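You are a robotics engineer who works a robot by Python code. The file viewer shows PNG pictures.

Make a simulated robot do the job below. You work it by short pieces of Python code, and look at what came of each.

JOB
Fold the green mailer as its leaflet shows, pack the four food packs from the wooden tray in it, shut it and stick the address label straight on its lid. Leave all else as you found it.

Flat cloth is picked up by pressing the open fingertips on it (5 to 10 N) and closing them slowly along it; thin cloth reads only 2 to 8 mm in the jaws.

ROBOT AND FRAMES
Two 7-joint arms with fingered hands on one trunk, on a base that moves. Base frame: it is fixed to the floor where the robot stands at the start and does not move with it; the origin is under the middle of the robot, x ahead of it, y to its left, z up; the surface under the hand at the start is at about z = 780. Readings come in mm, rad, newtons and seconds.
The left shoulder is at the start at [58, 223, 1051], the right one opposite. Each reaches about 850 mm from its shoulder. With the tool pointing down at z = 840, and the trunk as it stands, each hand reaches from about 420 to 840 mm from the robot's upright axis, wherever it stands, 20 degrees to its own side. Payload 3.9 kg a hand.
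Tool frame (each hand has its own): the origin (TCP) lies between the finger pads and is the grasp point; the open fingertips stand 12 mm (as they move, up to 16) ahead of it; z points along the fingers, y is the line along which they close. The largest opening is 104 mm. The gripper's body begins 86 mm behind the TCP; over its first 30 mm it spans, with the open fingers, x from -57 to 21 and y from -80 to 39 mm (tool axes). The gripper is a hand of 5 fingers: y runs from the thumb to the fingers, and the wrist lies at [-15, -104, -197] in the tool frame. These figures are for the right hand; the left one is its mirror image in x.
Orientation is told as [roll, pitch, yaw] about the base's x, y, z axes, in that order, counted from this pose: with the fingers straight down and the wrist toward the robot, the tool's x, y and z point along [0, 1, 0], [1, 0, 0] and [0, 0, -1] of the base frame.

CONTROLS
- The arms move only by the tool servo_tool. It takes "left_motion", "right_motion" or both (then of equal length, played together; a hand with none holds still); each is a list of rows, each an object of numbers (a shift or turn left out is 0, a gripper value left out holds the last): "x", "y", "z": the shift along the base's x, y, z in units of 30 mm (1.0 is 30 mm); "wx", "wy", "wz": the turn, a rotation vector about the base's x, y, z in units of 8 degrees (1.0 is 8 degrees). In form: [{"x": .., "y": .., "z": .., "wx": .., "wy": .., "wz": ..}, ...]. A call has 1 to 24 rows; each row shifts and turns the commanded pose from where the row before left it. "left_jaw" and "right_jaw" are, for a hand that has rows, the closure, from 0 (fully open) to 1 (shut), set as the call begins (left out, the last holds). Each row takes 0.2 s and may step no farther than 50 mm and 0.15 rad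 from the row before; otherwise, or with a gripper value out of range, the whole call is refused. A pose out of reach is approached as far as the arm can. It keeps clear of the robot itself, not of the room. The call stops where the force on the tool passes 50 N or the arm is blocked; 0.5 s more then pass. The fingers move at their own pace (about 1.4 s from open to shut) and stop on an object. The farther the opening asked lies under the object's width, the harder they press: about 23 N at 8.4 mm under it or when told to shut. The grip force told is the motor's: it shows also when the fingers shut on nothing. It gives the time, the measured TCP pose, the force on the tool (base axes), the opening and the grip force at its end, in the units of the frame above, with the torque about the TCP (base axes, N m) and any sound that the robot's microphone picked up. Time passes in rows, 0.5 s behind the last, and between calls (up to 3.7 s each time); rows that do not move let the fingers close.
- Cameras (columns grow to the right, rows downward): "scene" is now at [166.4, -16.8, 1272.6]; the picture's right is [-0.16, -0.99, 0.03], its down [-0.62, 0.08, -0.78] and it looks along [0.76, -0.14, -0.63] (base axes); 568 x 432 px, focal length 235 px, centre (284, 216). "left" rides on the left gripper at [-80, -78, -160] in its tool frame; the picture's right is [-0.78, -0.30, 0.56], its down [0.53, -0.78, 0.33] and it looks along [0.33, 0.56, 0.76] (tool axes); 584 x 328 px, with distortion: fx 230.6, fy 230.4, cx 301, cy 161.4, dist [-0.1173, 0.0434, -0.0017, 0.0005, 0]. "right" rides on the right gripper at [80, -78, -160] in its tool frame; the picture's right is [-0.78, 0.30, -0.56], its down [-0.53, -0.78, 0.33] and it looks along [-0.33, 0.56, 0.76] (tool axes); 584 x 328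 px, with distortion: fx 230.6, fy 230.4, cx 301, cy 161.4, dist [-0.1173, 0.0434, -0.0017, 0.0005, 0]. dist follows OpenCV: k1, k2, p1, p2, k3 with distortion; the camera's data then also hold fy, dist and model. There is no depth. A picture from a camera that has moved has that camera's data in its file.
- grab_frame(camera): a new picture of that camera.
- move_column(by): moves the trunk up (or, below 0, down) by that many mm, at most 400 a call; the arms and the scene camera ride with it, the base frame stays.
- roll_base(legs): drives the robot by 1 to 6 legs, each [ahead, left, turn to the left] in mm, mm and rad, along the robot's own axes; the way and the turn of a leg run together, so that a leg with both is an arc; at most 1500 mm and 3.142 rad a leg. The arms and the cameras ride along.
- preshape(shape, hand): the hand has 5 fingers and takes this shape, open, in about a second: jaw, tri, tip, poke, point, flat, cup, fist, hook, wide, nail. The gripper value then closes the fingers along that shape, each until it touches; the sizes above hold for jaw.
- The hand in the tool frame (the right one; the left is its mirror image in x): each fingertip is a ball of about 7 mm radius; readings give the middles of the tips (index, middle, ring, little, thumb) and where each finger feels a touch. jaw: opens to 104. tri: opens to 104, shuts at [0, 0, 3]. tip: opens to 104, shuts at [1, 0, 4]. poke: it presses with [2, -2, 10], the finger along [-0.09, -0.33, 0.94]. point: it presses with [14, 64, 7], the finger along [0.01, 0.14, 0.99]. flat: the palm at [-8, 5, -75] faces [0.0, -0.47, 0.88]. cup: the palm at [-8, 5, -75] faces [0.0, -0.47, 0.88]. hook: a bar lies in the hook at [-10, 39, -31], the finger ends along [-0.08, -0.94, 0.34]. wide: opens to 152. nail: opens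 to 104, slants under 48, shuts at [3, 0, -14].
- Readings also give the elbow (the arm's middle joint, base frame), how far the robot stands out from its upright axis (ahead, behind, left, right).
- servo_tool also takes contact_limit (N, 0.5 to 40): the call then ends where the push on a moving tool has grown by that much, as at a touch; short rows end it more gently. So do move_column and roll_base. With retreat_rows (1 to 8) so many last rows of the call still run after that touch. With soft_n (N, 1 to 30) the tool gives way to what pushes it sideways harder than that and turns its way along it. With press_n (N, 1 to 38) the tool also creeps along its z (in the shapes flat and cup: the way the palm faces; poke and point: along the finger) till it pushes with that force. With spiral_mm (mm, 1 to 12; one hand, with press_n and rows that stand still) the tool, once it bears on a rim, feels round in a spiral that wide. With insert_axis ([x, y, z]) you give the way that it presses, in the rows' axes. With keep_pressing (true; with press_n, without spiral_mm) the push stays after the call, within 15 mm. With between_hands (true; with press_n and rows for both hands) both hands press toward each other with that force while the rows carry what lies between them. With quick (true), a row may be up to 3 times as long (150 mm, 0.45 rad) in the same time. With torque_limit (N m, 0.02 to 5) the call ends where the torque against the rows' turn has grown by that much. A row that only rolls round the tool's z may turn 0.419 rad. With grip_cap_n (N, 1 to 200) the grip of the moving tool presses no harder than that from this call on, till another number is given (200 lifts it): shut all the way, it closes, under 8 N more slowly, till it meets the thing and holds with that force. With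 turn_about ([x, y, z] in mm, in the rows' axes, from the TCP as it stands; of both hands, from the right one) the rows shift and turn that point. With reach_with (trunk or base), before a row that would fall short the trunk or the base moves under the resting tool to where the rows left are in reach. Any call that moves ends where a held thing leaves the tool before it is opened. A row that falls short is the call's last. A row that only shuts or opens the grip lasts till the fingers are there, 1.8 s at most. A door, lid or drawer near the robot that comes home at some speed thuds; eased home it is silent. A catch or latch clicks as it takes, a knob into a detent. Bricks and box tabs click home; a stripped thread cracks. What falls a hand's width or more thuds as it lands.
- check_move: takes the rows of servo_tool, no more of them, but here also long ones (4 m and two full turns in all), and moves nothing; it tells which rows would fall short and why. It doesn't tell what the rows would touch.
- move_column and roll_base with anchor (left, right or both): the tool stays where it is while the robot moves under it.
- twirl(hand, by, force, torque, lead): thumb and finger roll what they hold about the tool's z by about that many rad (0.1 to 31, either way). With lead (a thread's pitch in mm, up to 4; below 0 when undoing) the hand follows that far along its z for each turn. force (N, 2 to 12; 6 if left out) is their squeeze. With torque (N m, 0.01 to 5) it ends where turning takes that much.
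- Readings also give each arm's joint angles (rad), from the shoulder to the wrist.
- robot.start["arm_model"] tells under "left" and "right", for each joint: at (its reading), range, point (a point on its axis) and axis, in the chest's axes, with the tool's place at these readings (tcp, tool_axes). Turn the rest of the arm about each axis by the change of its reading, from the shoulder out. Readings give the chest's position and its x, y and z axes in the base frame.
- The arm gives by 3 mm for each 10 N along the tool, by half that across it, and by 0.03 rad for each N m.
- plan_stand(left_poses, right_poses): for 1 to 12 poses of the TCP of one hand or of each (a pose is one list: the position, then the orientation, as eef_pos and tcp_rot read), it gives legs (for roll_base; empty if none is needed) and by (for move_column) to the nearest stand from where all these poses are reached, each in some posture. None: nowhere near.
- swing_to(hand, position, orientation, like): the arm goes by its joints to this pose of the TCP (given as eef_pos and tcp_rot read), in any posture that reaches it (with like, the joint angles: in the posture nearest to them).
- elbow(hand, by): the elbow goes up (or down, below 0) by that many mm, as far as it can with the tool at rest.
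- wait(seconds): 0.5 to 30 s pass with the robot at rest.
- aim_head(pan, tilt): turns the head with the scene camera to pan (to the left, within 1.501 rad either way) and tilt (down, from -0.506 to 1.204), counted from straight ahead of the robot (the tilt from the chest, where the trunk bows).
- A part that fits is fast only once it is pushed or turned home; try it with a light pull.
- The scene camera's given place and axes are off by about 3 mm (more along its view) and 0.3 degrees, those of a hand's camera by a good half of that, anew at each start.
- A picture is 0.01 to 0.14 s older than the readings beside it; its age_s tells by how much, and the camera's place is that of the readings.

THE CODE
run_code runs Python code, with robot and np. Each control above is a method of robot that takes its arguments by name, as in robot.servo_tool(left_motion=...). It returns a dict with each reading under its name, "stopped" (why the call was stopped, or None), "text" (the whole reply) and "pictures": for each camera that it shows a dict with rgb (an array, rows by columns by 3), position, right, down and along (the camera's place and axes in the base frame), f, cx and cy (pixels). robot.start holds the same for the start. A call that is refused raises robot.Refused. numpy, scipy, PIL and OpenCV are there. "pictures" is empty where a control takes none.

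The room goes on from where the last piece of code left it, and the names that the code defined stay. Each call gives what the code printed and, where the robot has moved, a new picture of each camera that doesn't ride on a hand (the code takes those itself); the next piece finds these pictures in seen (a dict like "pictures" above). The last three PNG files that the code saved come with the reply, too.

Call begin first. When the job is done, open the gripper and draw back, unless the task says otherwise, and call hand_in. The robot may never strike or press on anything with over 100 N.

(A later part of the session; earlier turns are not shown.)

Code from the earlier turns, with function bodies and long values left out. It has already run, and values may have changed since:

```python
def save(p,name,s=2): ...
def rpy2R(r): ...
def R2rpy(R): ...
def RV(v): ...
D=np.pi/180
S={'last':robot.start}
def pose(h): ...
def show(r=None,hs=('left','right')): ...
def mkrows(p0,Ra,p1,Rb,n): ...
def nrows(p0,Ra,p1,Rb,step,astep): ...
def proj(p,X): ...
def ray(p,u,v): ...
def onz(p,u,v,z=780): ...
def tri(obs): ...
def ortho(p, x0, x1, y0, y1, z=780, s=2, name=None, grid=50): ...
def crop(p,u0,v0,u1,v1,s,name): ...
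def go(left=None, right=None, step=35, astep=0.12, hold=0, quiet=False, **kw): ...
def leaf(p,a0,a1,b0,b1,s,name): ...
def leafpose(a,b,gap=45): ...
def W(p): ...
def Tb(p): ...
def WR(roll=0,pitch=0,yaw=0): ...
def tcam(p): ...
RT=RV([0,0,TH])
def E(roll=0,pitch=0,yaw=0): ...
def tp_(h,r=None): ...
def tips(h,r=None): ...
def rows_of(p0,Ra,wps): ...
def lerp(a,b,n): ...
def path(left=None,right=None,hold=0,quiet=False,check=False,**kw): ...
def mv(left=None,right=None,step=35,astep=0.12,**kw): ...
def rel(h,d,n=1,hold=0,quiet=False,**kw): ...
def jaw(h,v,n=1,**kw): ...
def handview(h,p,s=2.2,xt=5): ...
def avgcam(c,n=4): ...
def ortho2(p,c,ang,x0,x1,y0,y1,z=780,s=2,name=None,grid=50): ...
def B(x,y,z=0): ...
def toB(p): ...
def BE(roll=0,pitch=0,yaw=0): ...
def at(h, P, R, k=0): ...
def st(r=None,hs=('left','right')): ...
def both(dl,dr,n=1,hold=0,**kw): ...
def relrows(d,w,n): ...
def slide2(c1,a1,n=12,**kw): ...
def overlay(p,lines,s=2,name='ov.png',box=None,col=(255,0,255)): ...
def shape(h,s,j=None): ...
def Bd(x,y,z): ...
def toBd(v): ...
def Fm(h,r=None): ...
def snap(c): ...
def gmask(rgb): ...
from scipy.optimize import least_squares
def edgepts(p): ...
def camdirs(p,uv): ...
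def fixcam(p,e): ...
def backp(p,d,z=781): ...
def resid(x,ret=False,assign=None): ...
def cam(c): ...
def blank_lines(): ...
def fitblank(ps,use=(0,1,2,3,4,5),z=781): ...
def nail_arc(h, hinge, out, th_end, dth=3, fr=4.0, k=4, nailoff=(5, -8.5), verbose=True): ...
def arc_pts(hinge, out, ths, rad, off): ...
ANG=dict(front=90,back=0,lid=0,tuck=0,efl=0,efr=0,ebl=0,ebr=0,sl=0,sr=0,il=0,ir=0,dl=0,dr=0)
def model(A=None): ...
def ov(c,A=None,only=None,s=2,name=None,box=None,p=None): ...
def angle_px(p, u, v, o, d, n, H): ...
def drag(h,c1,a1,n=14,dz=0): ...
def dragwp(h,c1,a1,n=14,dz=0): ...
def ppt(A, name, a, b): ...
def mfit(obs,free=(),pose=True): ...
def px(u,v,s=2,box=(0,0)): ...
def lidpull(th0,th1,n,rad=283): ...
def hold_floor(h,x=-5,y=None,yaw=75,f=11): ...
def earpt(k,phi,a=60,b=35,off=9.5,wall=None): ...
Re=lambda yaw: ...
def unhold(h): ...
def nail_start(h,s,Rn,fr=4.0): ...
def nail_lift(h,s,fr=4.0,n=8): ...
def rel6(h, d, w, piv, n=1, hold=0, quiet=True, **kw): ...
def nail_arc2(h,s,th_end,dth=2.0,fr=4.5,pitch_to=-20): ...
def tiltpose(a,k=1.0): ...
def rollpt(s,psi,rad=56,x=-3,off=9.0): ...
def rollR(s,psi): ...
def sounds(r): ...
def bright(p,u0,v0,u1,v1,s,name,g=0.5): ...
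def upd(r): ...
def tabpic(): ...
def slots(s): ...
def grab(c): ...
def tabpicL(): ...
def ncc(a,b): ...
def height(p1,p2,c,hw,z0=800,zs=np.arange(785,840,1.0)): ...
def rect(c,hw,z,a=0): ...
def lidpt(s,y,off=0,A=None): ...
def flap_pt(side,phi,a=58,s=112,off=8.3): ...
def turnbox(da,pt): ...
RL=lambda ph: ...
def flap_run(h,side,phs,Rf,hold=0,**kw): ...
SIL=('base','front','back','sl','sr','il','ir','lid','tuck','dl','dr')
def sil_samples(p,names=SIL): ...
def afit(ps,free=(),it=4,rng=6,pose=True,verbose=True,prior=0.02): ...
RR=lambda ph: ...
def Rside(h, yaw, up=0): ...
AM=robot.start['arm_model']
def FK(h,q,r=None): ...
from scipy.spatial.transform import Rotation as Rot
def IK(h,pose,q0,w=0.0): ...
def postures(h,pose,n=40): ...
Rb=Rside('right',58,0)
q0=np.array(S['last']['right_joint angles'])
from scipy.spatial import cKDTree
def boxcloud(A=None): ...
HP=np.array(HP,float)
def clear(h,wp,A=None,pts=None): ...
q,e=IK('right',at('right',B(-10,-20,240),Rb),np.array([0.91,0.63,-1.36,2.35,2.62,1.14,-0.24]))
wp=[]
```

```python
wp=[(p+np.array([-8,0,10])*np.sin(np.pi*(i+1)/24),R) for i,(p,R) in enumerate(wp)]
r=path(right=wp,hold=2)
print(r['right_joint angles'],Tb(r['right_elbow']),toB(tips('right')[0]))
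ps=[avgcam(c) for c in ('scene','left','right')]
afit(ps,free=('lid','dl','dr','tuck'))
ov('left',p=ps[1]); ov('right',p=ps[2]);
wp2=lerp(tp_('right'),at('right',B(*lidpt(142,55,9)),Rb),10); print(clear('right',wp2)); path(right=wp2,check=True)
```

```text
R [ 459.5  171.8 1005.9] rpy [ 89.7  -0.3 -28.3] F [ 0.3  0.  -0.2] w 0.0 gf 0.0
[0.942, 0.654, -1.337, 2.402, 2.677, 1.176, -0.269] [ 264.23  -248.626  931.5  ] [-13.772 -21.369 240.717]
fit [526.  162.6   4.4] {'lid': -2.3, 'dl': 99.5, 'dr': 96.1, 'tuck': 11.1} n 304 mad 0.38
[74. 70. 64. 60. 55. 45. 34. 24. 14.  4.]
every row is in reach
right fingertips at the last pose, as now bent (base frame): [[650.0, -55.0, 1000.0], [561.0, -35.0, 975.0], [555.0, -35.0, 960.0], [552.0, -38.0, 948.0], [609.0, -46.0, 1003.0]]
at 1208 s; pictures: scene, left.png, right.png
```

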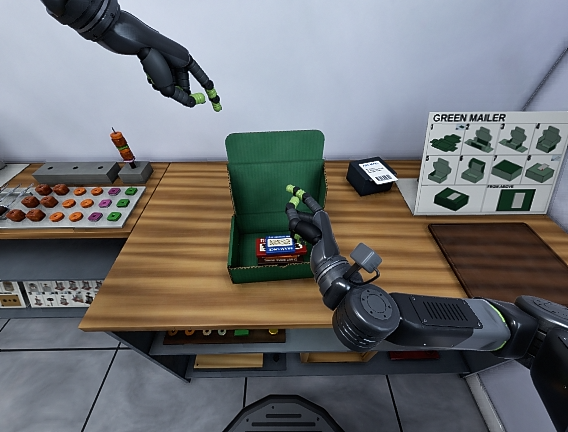

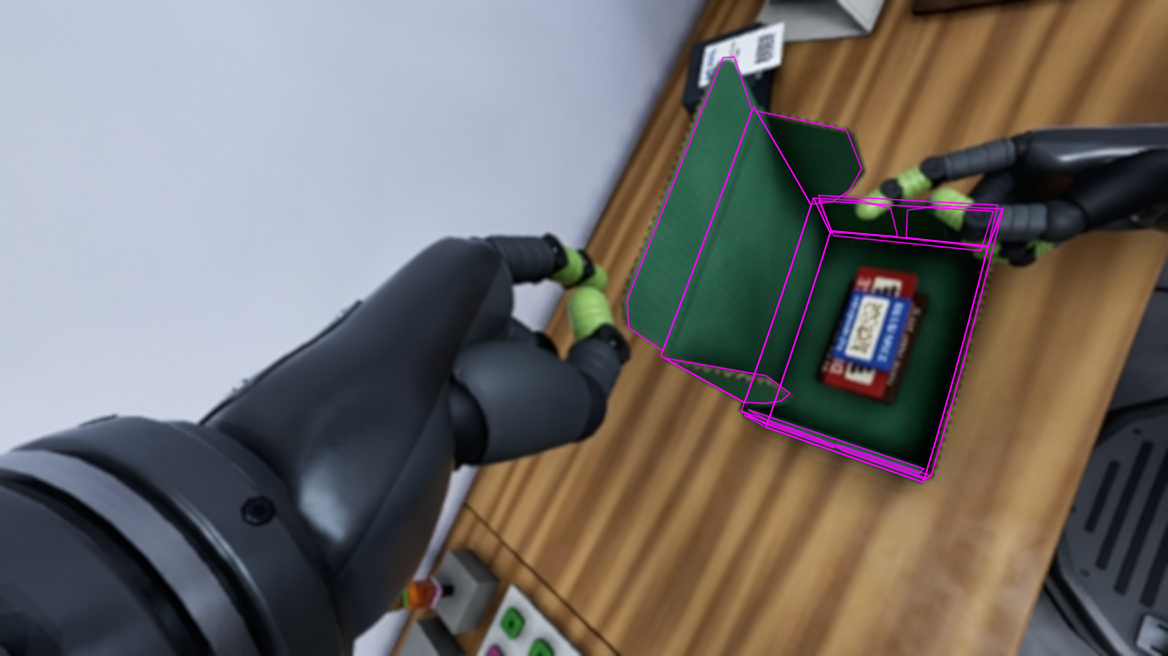

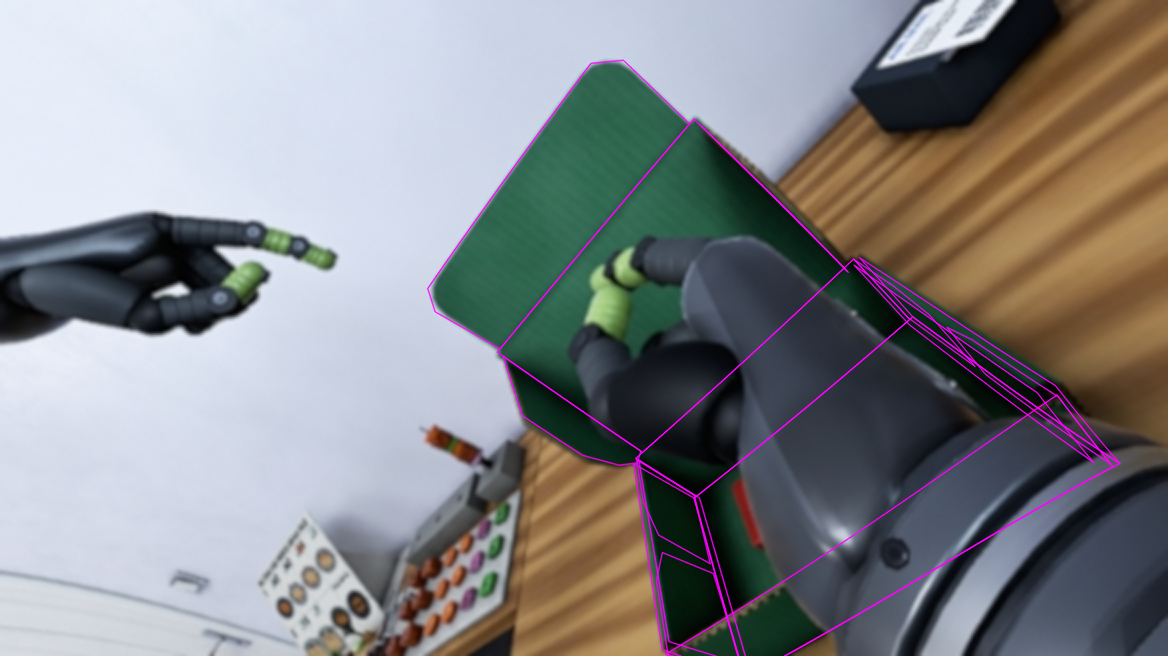

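```python
def tuck_pt(phi,y=55,a=60,off=8.3,A=None):
    model(A); o,d,n=model.FR['lid']; o=o+d*155.5
    e=d*np.cos(phi*D)+n*np.sin(phi*D); nn=n*np.cos(phi*D)-d*np.sin(phi*D)
    return o+np.array([0,y,0])+e*a-nn*off
Rb=Rside('right',58,0)
r=mv(right=at('right',B(*lidpt(141,55,20)),Rb),step=12,hold=1,quiet=True)
r=mv(right=at('right',B(*lidpt(141,55,8)),Rb),step=3,hold=1,contact_limit=1.0)
print(toB(tips('right')[0]),lidpt(141,55,8))
RT_=BE(0,0,-40)
r=mv(left=at('left',B(*tuck_pt(10,a=105,off=22)),RT_),step=25,quiet=True)
r=mv(left=at('left',B(*tuck_pt(10,a=60,off=20)),RT_),step=8,hold=1,contact_limit=1.5)
print(toB(tips('left')[0]),tuck_pt(10,a=60,off=20))
ov('left'); ov('right');
```

```text
R [556.6 253.4 984.9] rpy [ 90.2  -0.1 -27.7] F [-0.4 -0.8 -0.3] w 0.0 gf 0.0
   right_touch : [[9.3, 68.4, 4.9], None, None, None, None]
[ 90.214  54.618 219.524] [ 89.947  55.    219.645]
L [ 594.8  274.4 1073.8] rpy [  0.1  -0.1 -35.6] F [-0.   1.  -0.3] w 96.0 gf 0.0
   right_touch : [[10.8, 68.5, 5.5], None, None, None, None]
[117.288  55.884 294.201] [114.884  55.    294.579]
at 1215 s; pictures: scene, left.png, right.png
```

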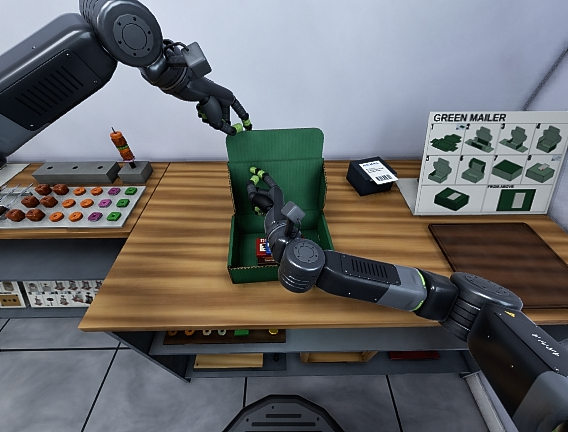

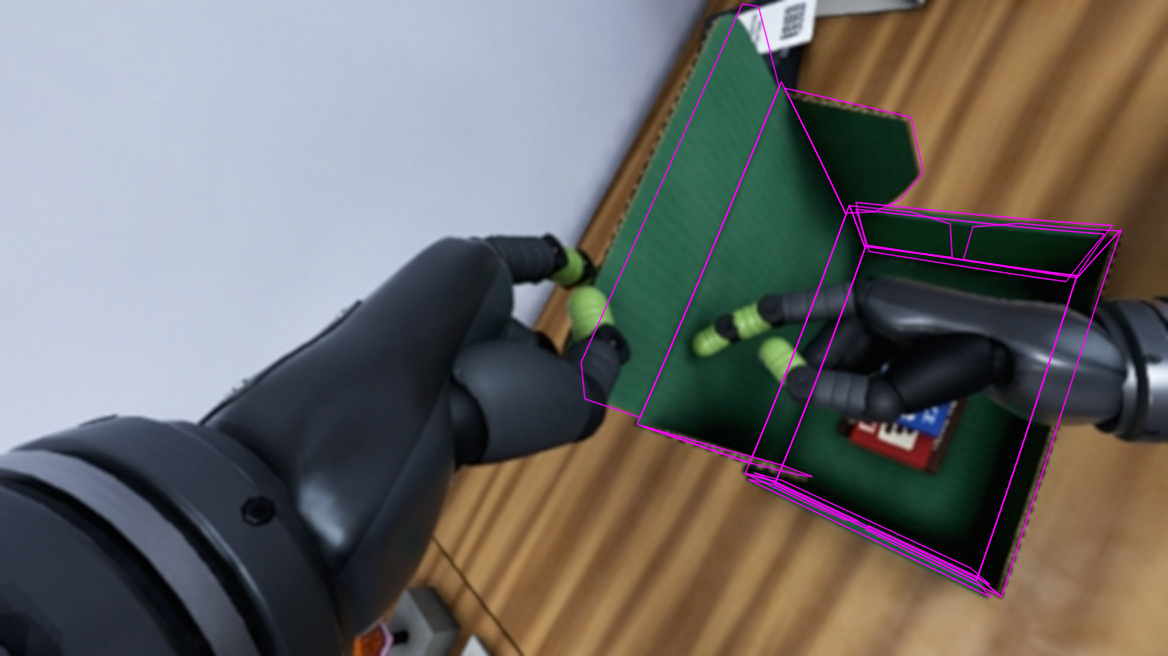

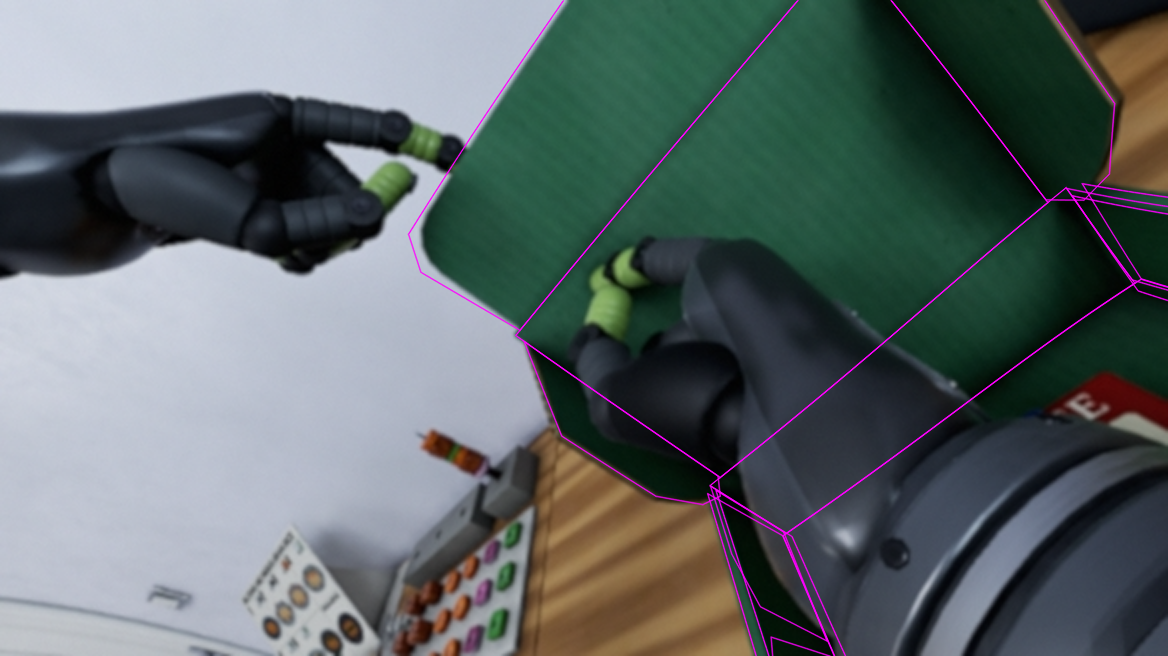

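```python
ANG['tuck']=0
def tuck_run(phs,hold=0,a=57,**kw):
    r=path(left=[at('left',B(*tuck_pt(ph,a=a)),RT_) for ph in phs],hold=hold,quiet=True,**kw)
    print(phs[-1],np.round(toB(tips('left')[0]),1),np.round(tuck_pt(phs[-1],a=a),1),'F',np.round(Fm('left'),1),'Fo',np.round(Fm('right'),1),r.get('left_touch',[0])[0],r.get('right_touch',[0])[0]); return r
r=tuck_run(list(range(0,26,3)),hold=2)
r=tuck_run(list(range(28,56,3)),hold=2)
ANG['tuck']=55
ps=[avgcam(c) for c in ('scene','left','right')]
afit(ps,free=('lid','tuck'))
ov('left',p=ps[1]); ov('right',p=ps[2]);
```

```text
24 [ 90.5  54.2 291.7] [ 89.4  55.  290. ] F [ 3.4 -0.4  0.7] Fo [-4.5  0.1  0.6] [-17.0, 60.0, 0.8] [10.2, 69.0, 4.3]
55 [ 59.1  57.1 278.9] [ 61.6  55.  276.8] F [ 4.  -0.5  1.9] Fo [-5.8  0.7  0.3] [-16.1, 59.1, 4.9] [17.5, 71.5, 4.5]
fit [550.4 168.1  -0.9] {'lid': 9.4, 'tuck': 42.9} n 187 mad 0.41
at 1221 s; pictures: scene, left.png, right.png
```

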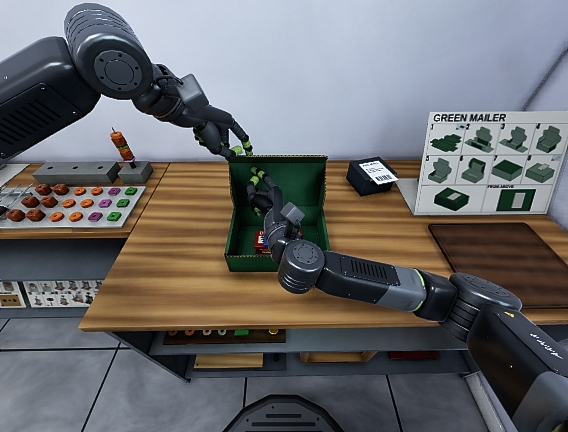

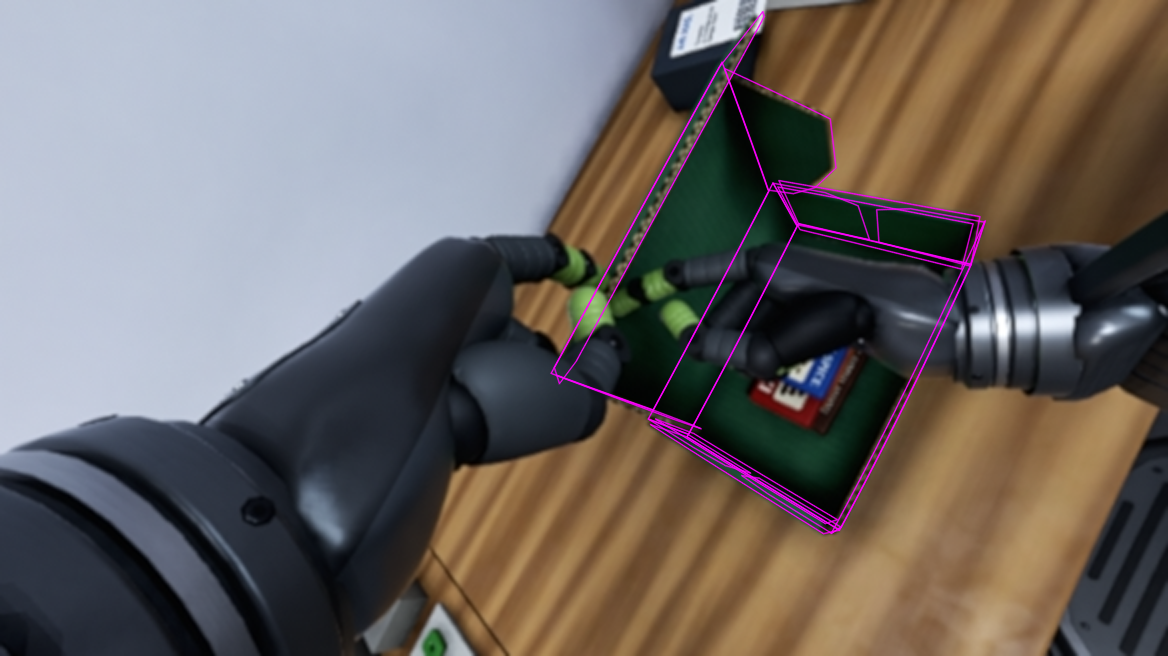

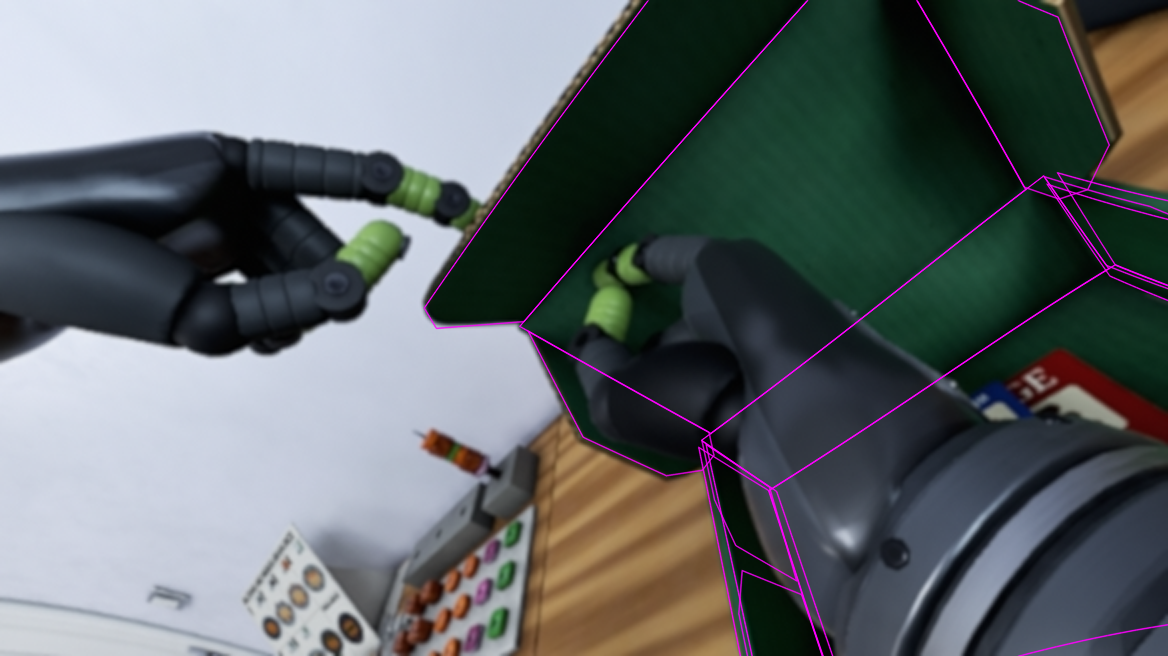

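```python
def lidco(P):
    model(); o,d,n=model.FR['lid']; x=toB(P)-o; return np.round([x@d,x[1],x@n],1)
def tuckco(P):
    s,y,n=lidco(P); s-=155.5; return np.round([np.hypot(s,n),np.arctan2(n,s)/D,y],1)
print(lidco(tips('right')[0]),tuckco(tips('left')[0]))
YT=float(lidco(tips('left')[0])[1])
def tuck_run(phs,hold=0,a=57,right=None,**kw):
    r=path(left=[at('left',B(*tuck_pt(ph,y=YT,a=a)),RT_) for ph in phs],right=right,hold=hold,quiet=True,**kw)
    print(phs[-1],tuckco(tips('left')[0]),'F',np.round(Fm('left'),1),'Fo',np.round(Fm('right'),1),r.get('left_touch',[0])[0],r.get('right_touch',[0])[0]); return r
r=tuck_run(list(range(46,74,3)),hold=2)
ANG['tuck']=72
ps=[avgcam(c) for c in ('scene','left','right')]
afit(ps,free=('lid','tuck'))
print(lidco(tips('right')[0]),tuckco(tips('left')[0]))
ov('left',p=ps[1]); ov('right',p=ps[2]);
```

```text
[141.7  56.2   8.1] [59.8 34.4 56.5]
73 [56.7 62.7 56.1] F [1.4 0.4 4.2] Fo [-2.6 -1.2 -0.9] [-13.5, 61.4, 4.7] [17.4, 68.9, 5.0]
fit [551.9 168.8  -0.3] {'lid': 10.1, 'tuck': 70.0} n 196 mad 0.63
[142.3  53.9  10. ] [55.8 61.4 55.1]
at 1224 s; pictures: scene, left.png, right.png
```

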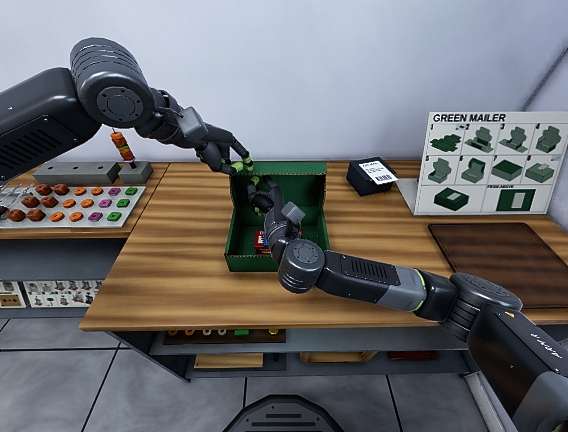

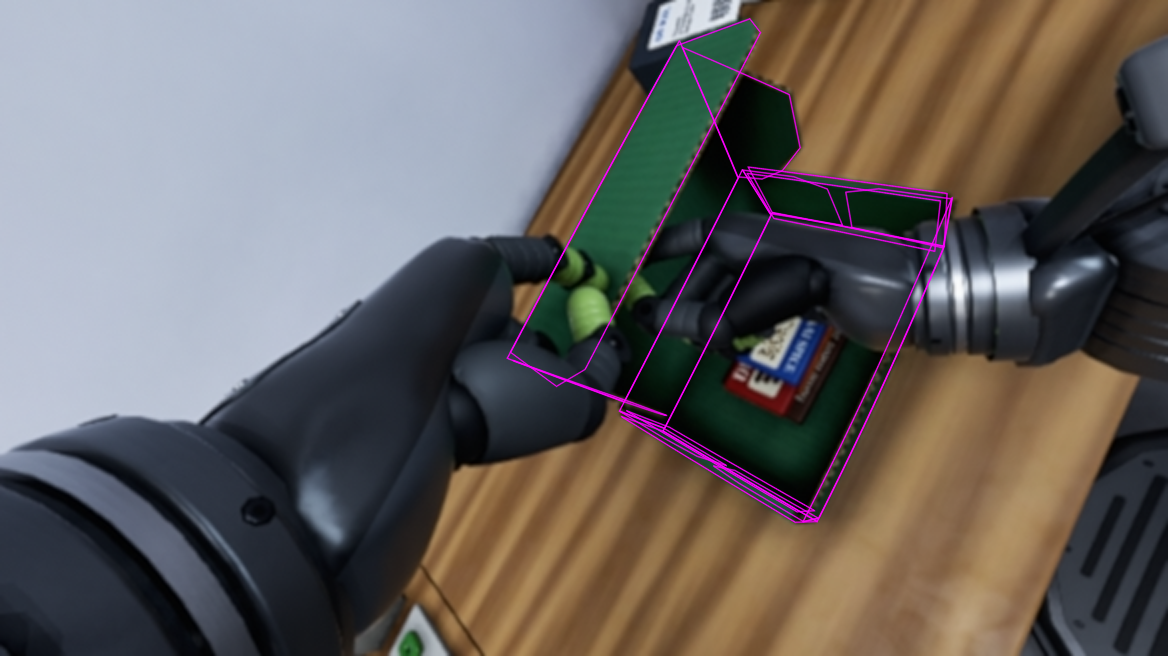

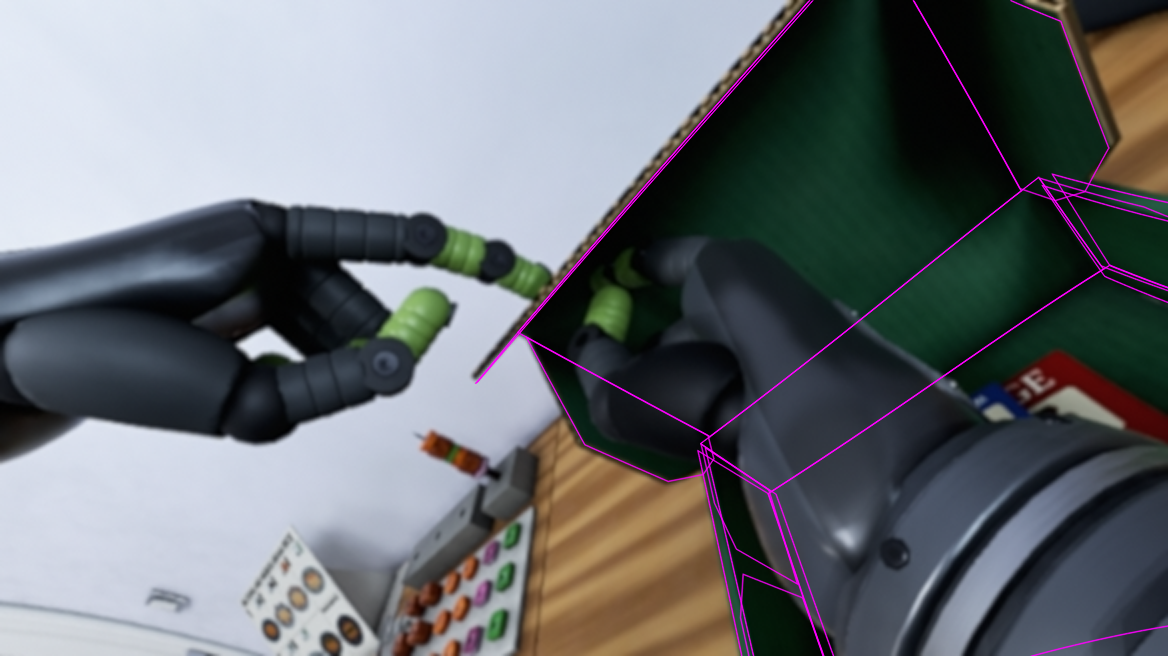

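```python
Rb=tp_('right')[1]
phs=[72,73,75,77,79,81,83,85]
r=tuck_run(phs,right=[at('right',B(*lidpt(s,54,9.5)),Rb) for s in np.linspace(139,116,8)],hold=1)
r=tuck_run(list(range(88,107,3)),hold=3)
ANG['tuck']=104
ps=[avgcam(c) for c in ('scene','left','right')]
afit(ps,free=('lid','tuck'))
print(lidco(tips('right')[0]),tuckco(tips('left')[0]))
ov('left',p=ps[1]); ov('right',p=ps[2]);
```

```text
85 [58.5 77.4 55.3] F [ 1.  -0.9  3.9] Fo [-4.2  1.1  1.2] [-15.0, 65.2, 5.2] [17.7, 67.7, 5.6]
106 [59.6 96.7 57.8] F [-0.3 -0.2  3.5] Fo [-0.6  0.5 -0.3] [-9.8, 67.6, 6.3] 0
fit [551.5 168.8  -0.7] {'lid': 9.2, 'tuck': 110.3} n 234 mad 0.55
[116.   55.4  10.7] [62.1 97.3 57.9]
at 1228 s; pictures: scene, left.png, right.png
```

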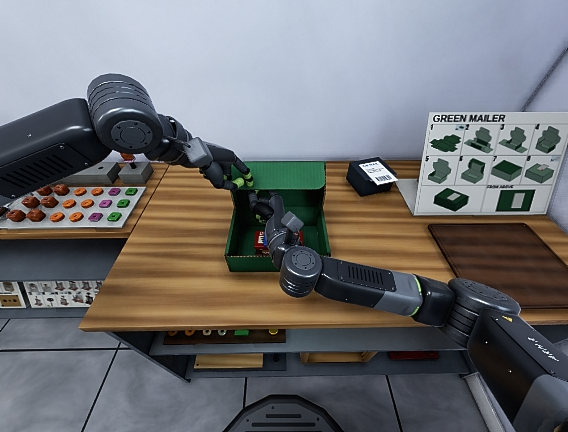

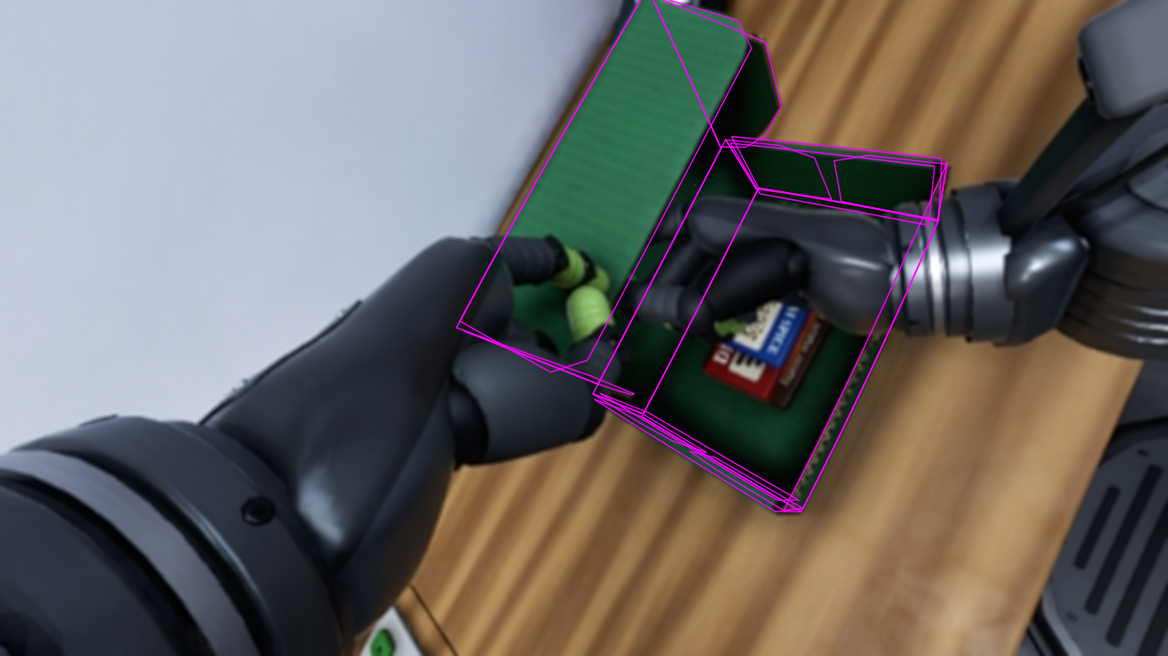

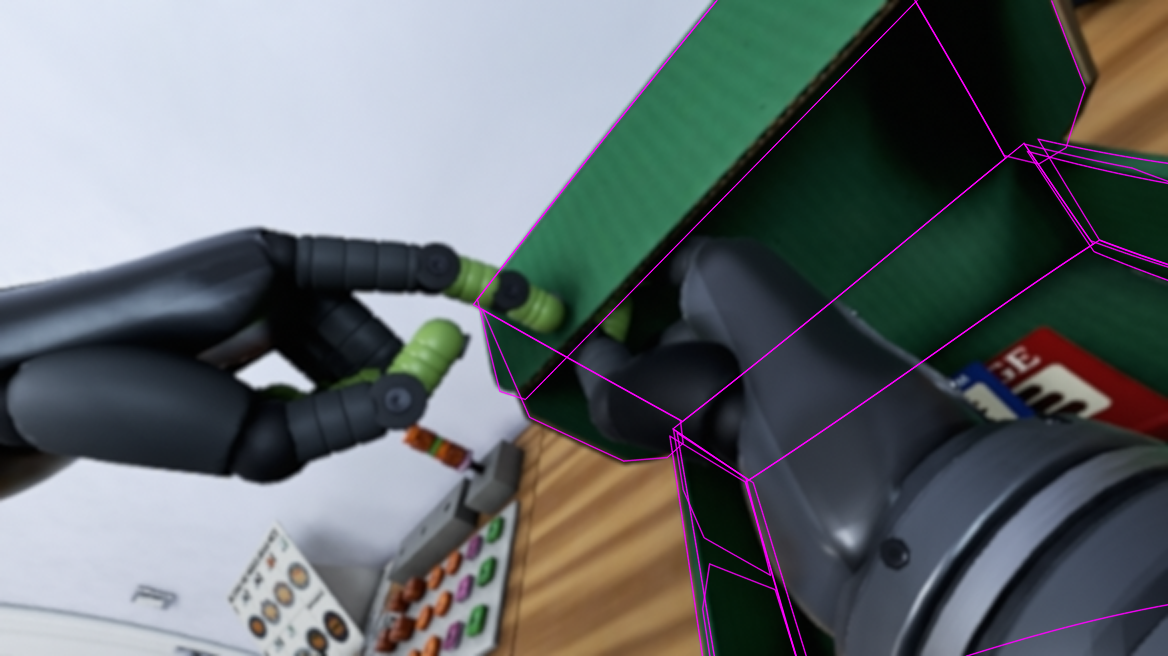

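```python
r=tuck_run(list(range(100,54,-5)),hold=1)
r=mv(left=at('left',B(20,130,330),RT_),quiet=True,step=20)
r=mv(right=at('right',B(-25,-10,195),Rb),step=15,hold=2)
ANG['tuck']=75; ANG['lid']=3
ps=[avgcam(c) for c in ('scene','left','right')]
afit(ps,free=('lid','tuck'),rng=10,it=6)
ov('left',p=ps[1]); ov('right',p=ps[2]);
```

```text
55 [53.7 47.7 57.1] F [-0.3  0.6  0.3] Fo [ 0.  -0.3  0.7] 0 0
R [470.7 188.8 962.8] rpy [ 90.    0.2 -27.8] F [ 0.   0.3 -0.2] w 0.0 gf 0.0
fit [550.1 168.8   0.2] {'lid': 1.2, 'tuck': 75.5} n 312 mad 0.34
at 1235 s; pictures: scene, left.png, right.png
```

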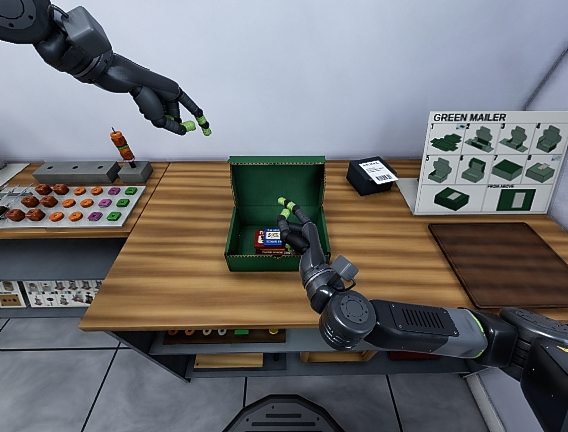

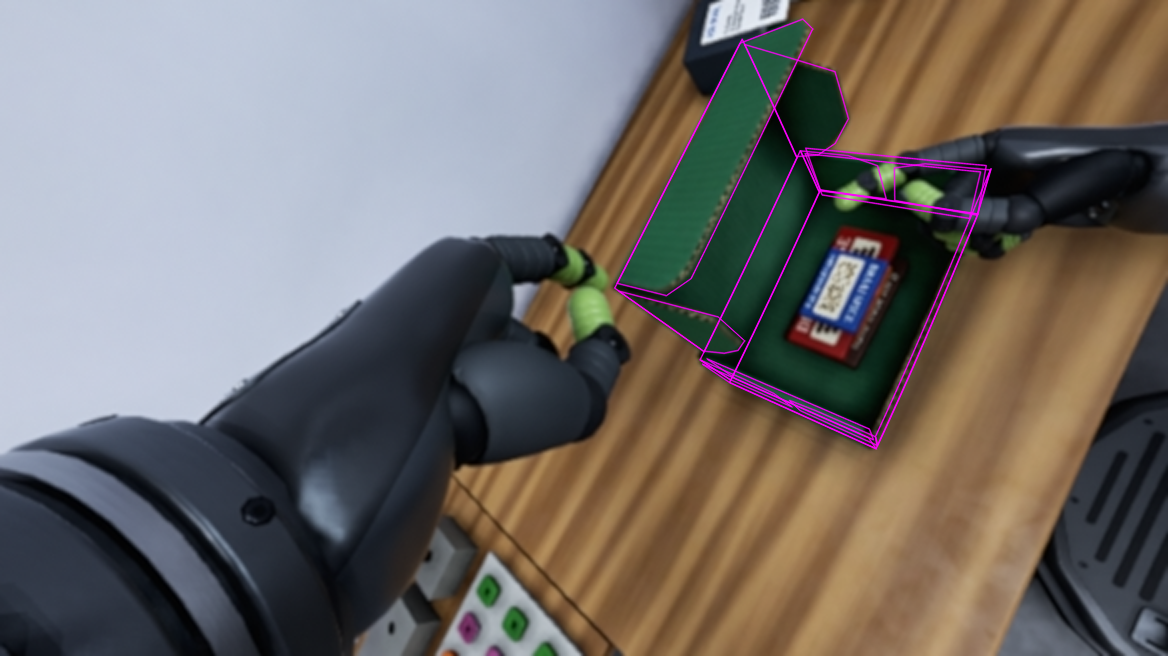

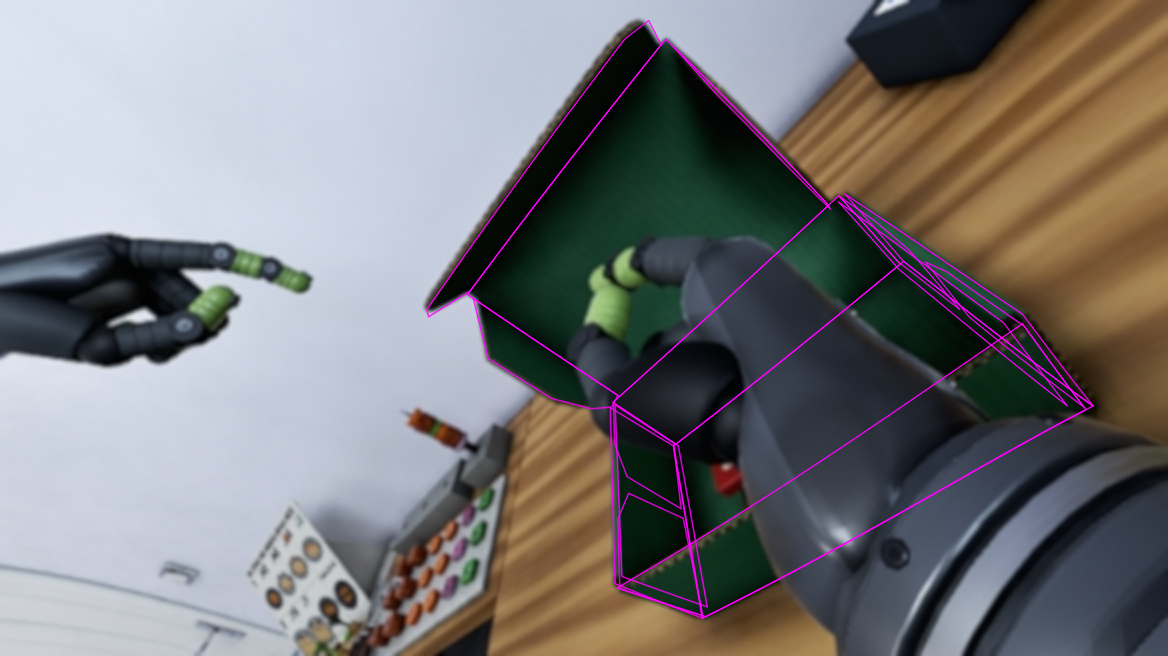

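```python
def jpath(h,pose,qh,n=24,bump=(0,0,0)):
    q0=np.array(S['last'][h+'_joint angles']); q,e=IK(h,pose,np.array(qh,float)); print('q',np.round(q,2),round(e,4),np.round(FK(h,q)[2][3]))
    dp=pose[0]-FK(h,q)[0]
    return [(lambda f:(f[0]+np.array(bump)*np.sin(np.pi*t)+dp*t,f[1]))(FK(h,q0*(1-t)+q*t)) for t in np.linspace(0,1,n+1)[1:]]
print(S['last']['right_joint angles'])
tgt=(B(-150,-70,170),BE(0,-30,30))
wp=jpath('right',tgt,[1.0,0.9,-1.0,2.2,2.3,-0.6,0.0],bump=(-20,0,10))
print(clear('right',wp)); print([np.round(toB(p)) for p,R in wp[::4]])
path(right=wp,check=True)
```

```text
[0.866, 0.611, -1.368, 2.276, 2.553, 1.087, -0.202]
q [ 0.4  -0.35 -0.07  2.46  0.24 -1.86 -0.39] 0.456 [171.  52. 818.]
[ 60.  96. 122. 149. 171. 198. 227. 254. 273. 282. 288. 290. 287. 277. 264. 249. 232. 216. 200. 171. 143. 122. 114. 113.]
[array([-101.,   44.,  228.]), array([-213.,   87.,  367.]), array([-302.,   98.,  415.]), array([-305.,  109.,  400.]), array([-228.,   88.,  351.]), array([-149.,    7.,  261.])]
right hand would fall short: row 16, 17, 18, 19, 20, 21, 22, 23, 24 (row 16: joint 4 at its end (1 is at the shoulder); short by 25.0 mm and 0.122 rad; the last pose is in reach with the trunk moved by 50.0 mm; with reach_with the robot looks for a place from which the rows are in reach)
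right fingertips at the last pose, as now bent (base frame): [[458.0, -58.0, 976.0], [377.0, -98.0, 999.0], [375.0, -114.0, 1002.0], [376.0, -126.0, 1005.0], [419.0, -62.0, 988.0]]
at 1235 s; pictures: scene
```

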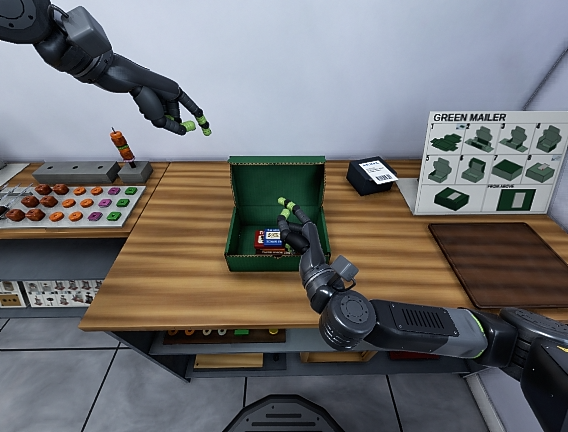

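```python
tgt=at('right',B(-50,-220,240),BE(0,-30,60))
wp=jpath('right',tgt,[1.274,1.18,-1.045,1.6,2.461,-1.173,-1.1],bump=(-35,0,10))
c=clear('right',wp); print(c); print([np.round(toB(p)) for p,R in wp[::4]])
path(right=wp,check=True)
```

```text
q [ 1.22  1.42 -1.06  1.87  2.4  -0.77 -0.99] 0.0 [ 122. -382. 1086.]
[ 53.  54.  48.  44.  41.  40.  39.  40.  41.  38.  35.  36.  40.  47.  48.  49.  52.  57.  65.  76.  88. 101. 116. 133.]
[array([-78.,  17., 188.]), array([-75.,  -3., 200.]), array([-72., -35., 206.]), array([-68., -82., 207.]), array([ -62., -142.,  205.]), array([ -60., -213.,  205.])]
every row is in reach
right fingertips at the last pose, as now bent (base frame): [[433.0, -257.0, 1019.0], [374.0, -328.0, 1035.0], [379.0, -343.0, 1038.0], [384.0, -354.0, 1041.0], [397.0, -277.0, 1027.0]]
at 1235 s; pictures: scene
```

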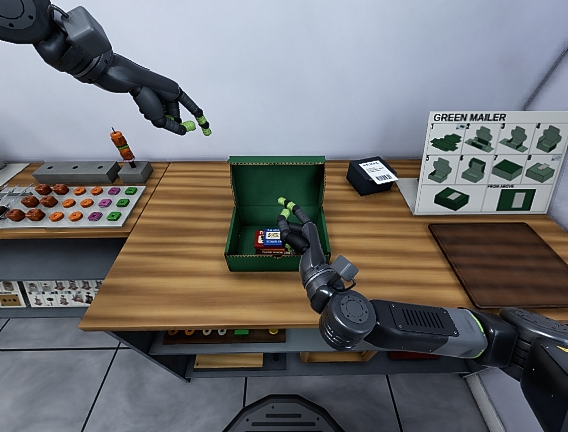

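```python
r=path(right=wp,hold=1)
RLid=BE(0,0,-70)
r=mv(left=at('left',B(*lidpt(205,5,-22)),RLid),step=25,quiet=True)
r=mv(left=at('left',B(*lidpt(145,5,-20)),RLid),step=8,hold=1,contact_limit=1.5)
def lid_run(h,ls,R,s=145,y=5,hold=2,**kw):
    r=path(**{h:[at(h,B(*lidpt(s,y,-8.3,A={'lid':l})),R) for l in ls]},hold=hold,quiet=True,**kw)
    print(ls[-1],np.round(toB(tips(h)[0]),1),np.round(lidpt(s,y,-8.3,A={'lid':ls[-1]}),1),'F',np.round(Fm(h),1),r.get(h+'_touch')); return r
r=lid_run('left',list(np.arange(-1,24,1.5)),RLid)
ANG['lid']=18
ps=[avgcam(c) for c in ('scene','left','right')]
afit(ps,free=('lid','tuck'),rng=12,it=7)
print(lidco(tips('left')[0]))
ov('left',p=ps[1]); ov('right',p=ps[2]);
```

```text
R [ 486.8 -103.4  987.4] rpy [  0.2 -30.1  60.4] F [-0.4  0.3  0.2] w 0.0 gf 0.0
L [ 649.6  239.8 1003.6] rpy [ -0.2   0.1 -69.7] F [-1.3 -0.1  0.7] w 96.0 gf 0.1
23.0 [ 43.7   4.6 219.3] [ 43.2   5.  218. ] F [ 1.4 -0.2  0.5] [[-19.5, 60.8, 1.9], None, None, None, None]
fit [551.7 169.2  -0.8] {'lid': 22.4, 'tuck': 70.4} n 316 mad 0.38
[146.7   4.9  -6. ]
at 1251 s; pictures: scene, left.png, right.png
```

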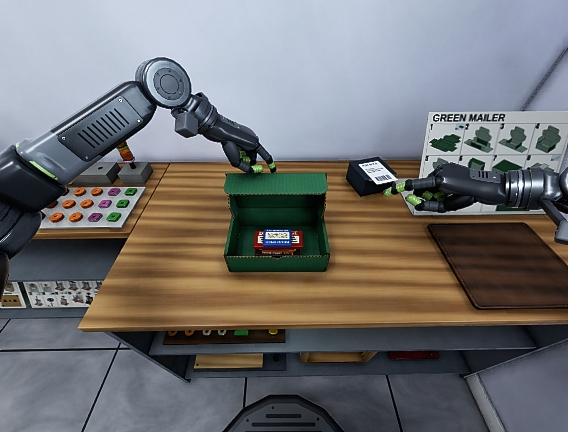

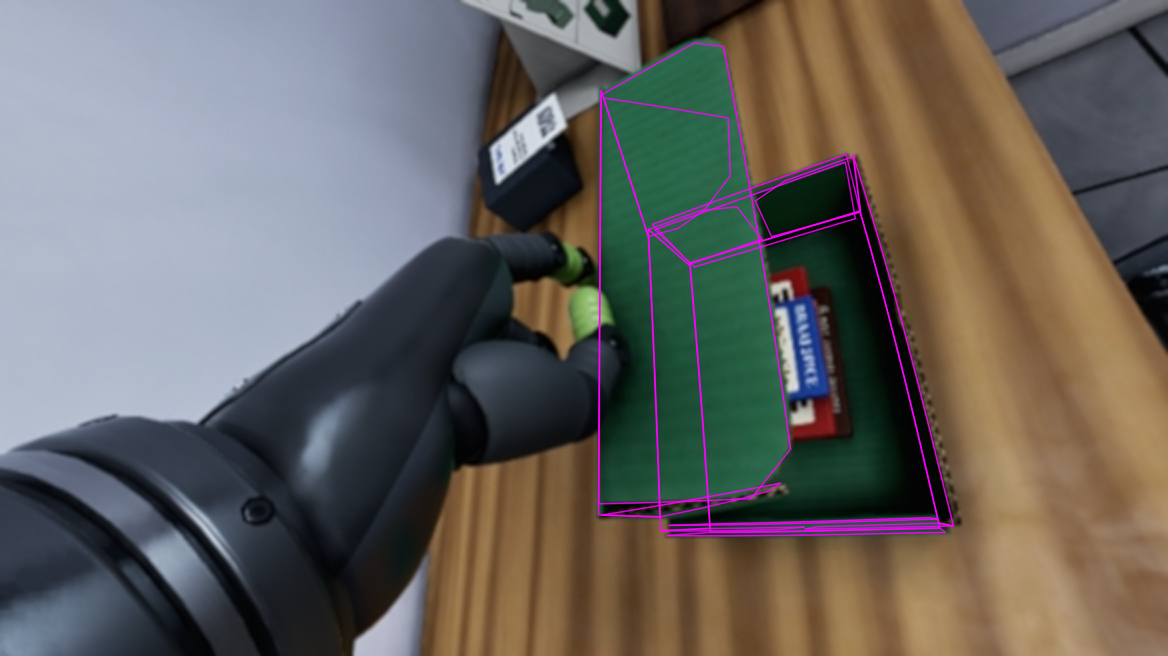

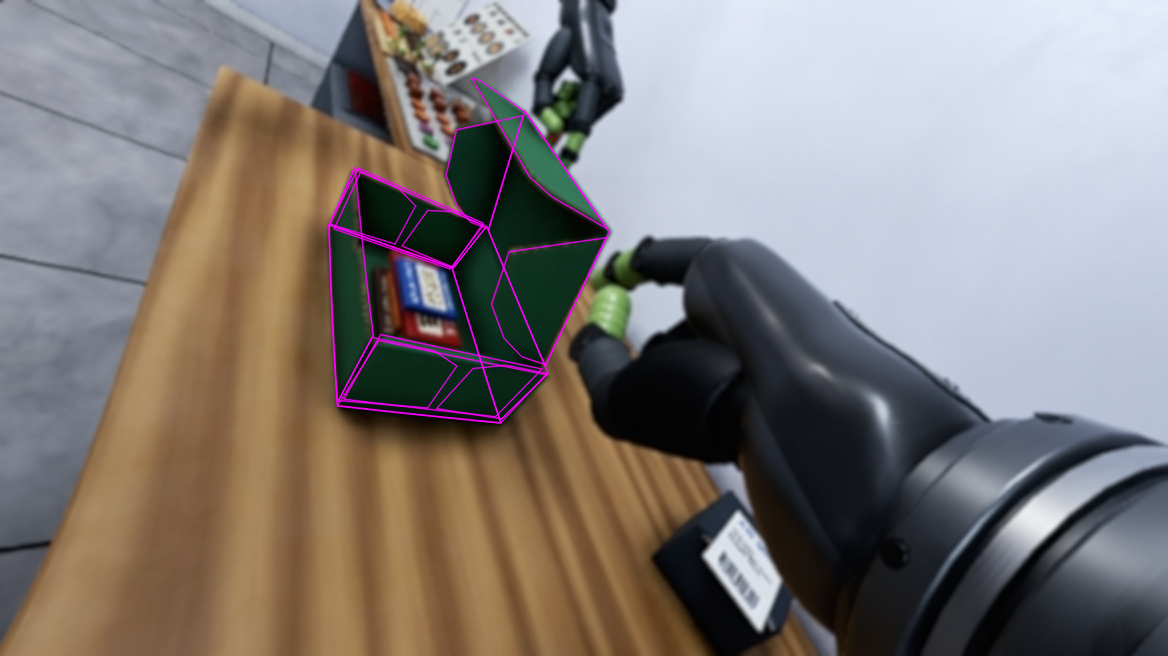

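```python
r=lid_run('left',list(np.arange(24,43,2)),RLid,s=143)
r=lid_run('left',list(np.arange(44,61,2)),RLid,s=143)
ANG['lid']=59; ANG['tuck']=73
ps=[avgcam(c) for c in ('scene','left','right')]
afit(ps,free=('lid','tuck'),rng=8,it=5)
print(lidco(tips('left')[0]))
ov('left',p=ps[1]); ov('right',p=ps[2]);
```

```text
42 [  0.2   6.3 196.8] [  1.2   5.  195.6] F [ 1.3 -0.2  1.3] [[-18.2, 61.2, 3.0], None, None, None, None]
60 [-32.1   4.1 163.6] [-30.9   5.  164.4] F [ 0.7 -0.2  1.3] [[-17.6, 64.1, 4.4], None, None, None, None]
fit [546.5 169.1   0.1] {'lid': 59.4, 'tuck': 70.3} n 321 mad 0.89
[139.2   4.7  -8.5]
at 1255 s; pictures: scene, left.png, right.png
```

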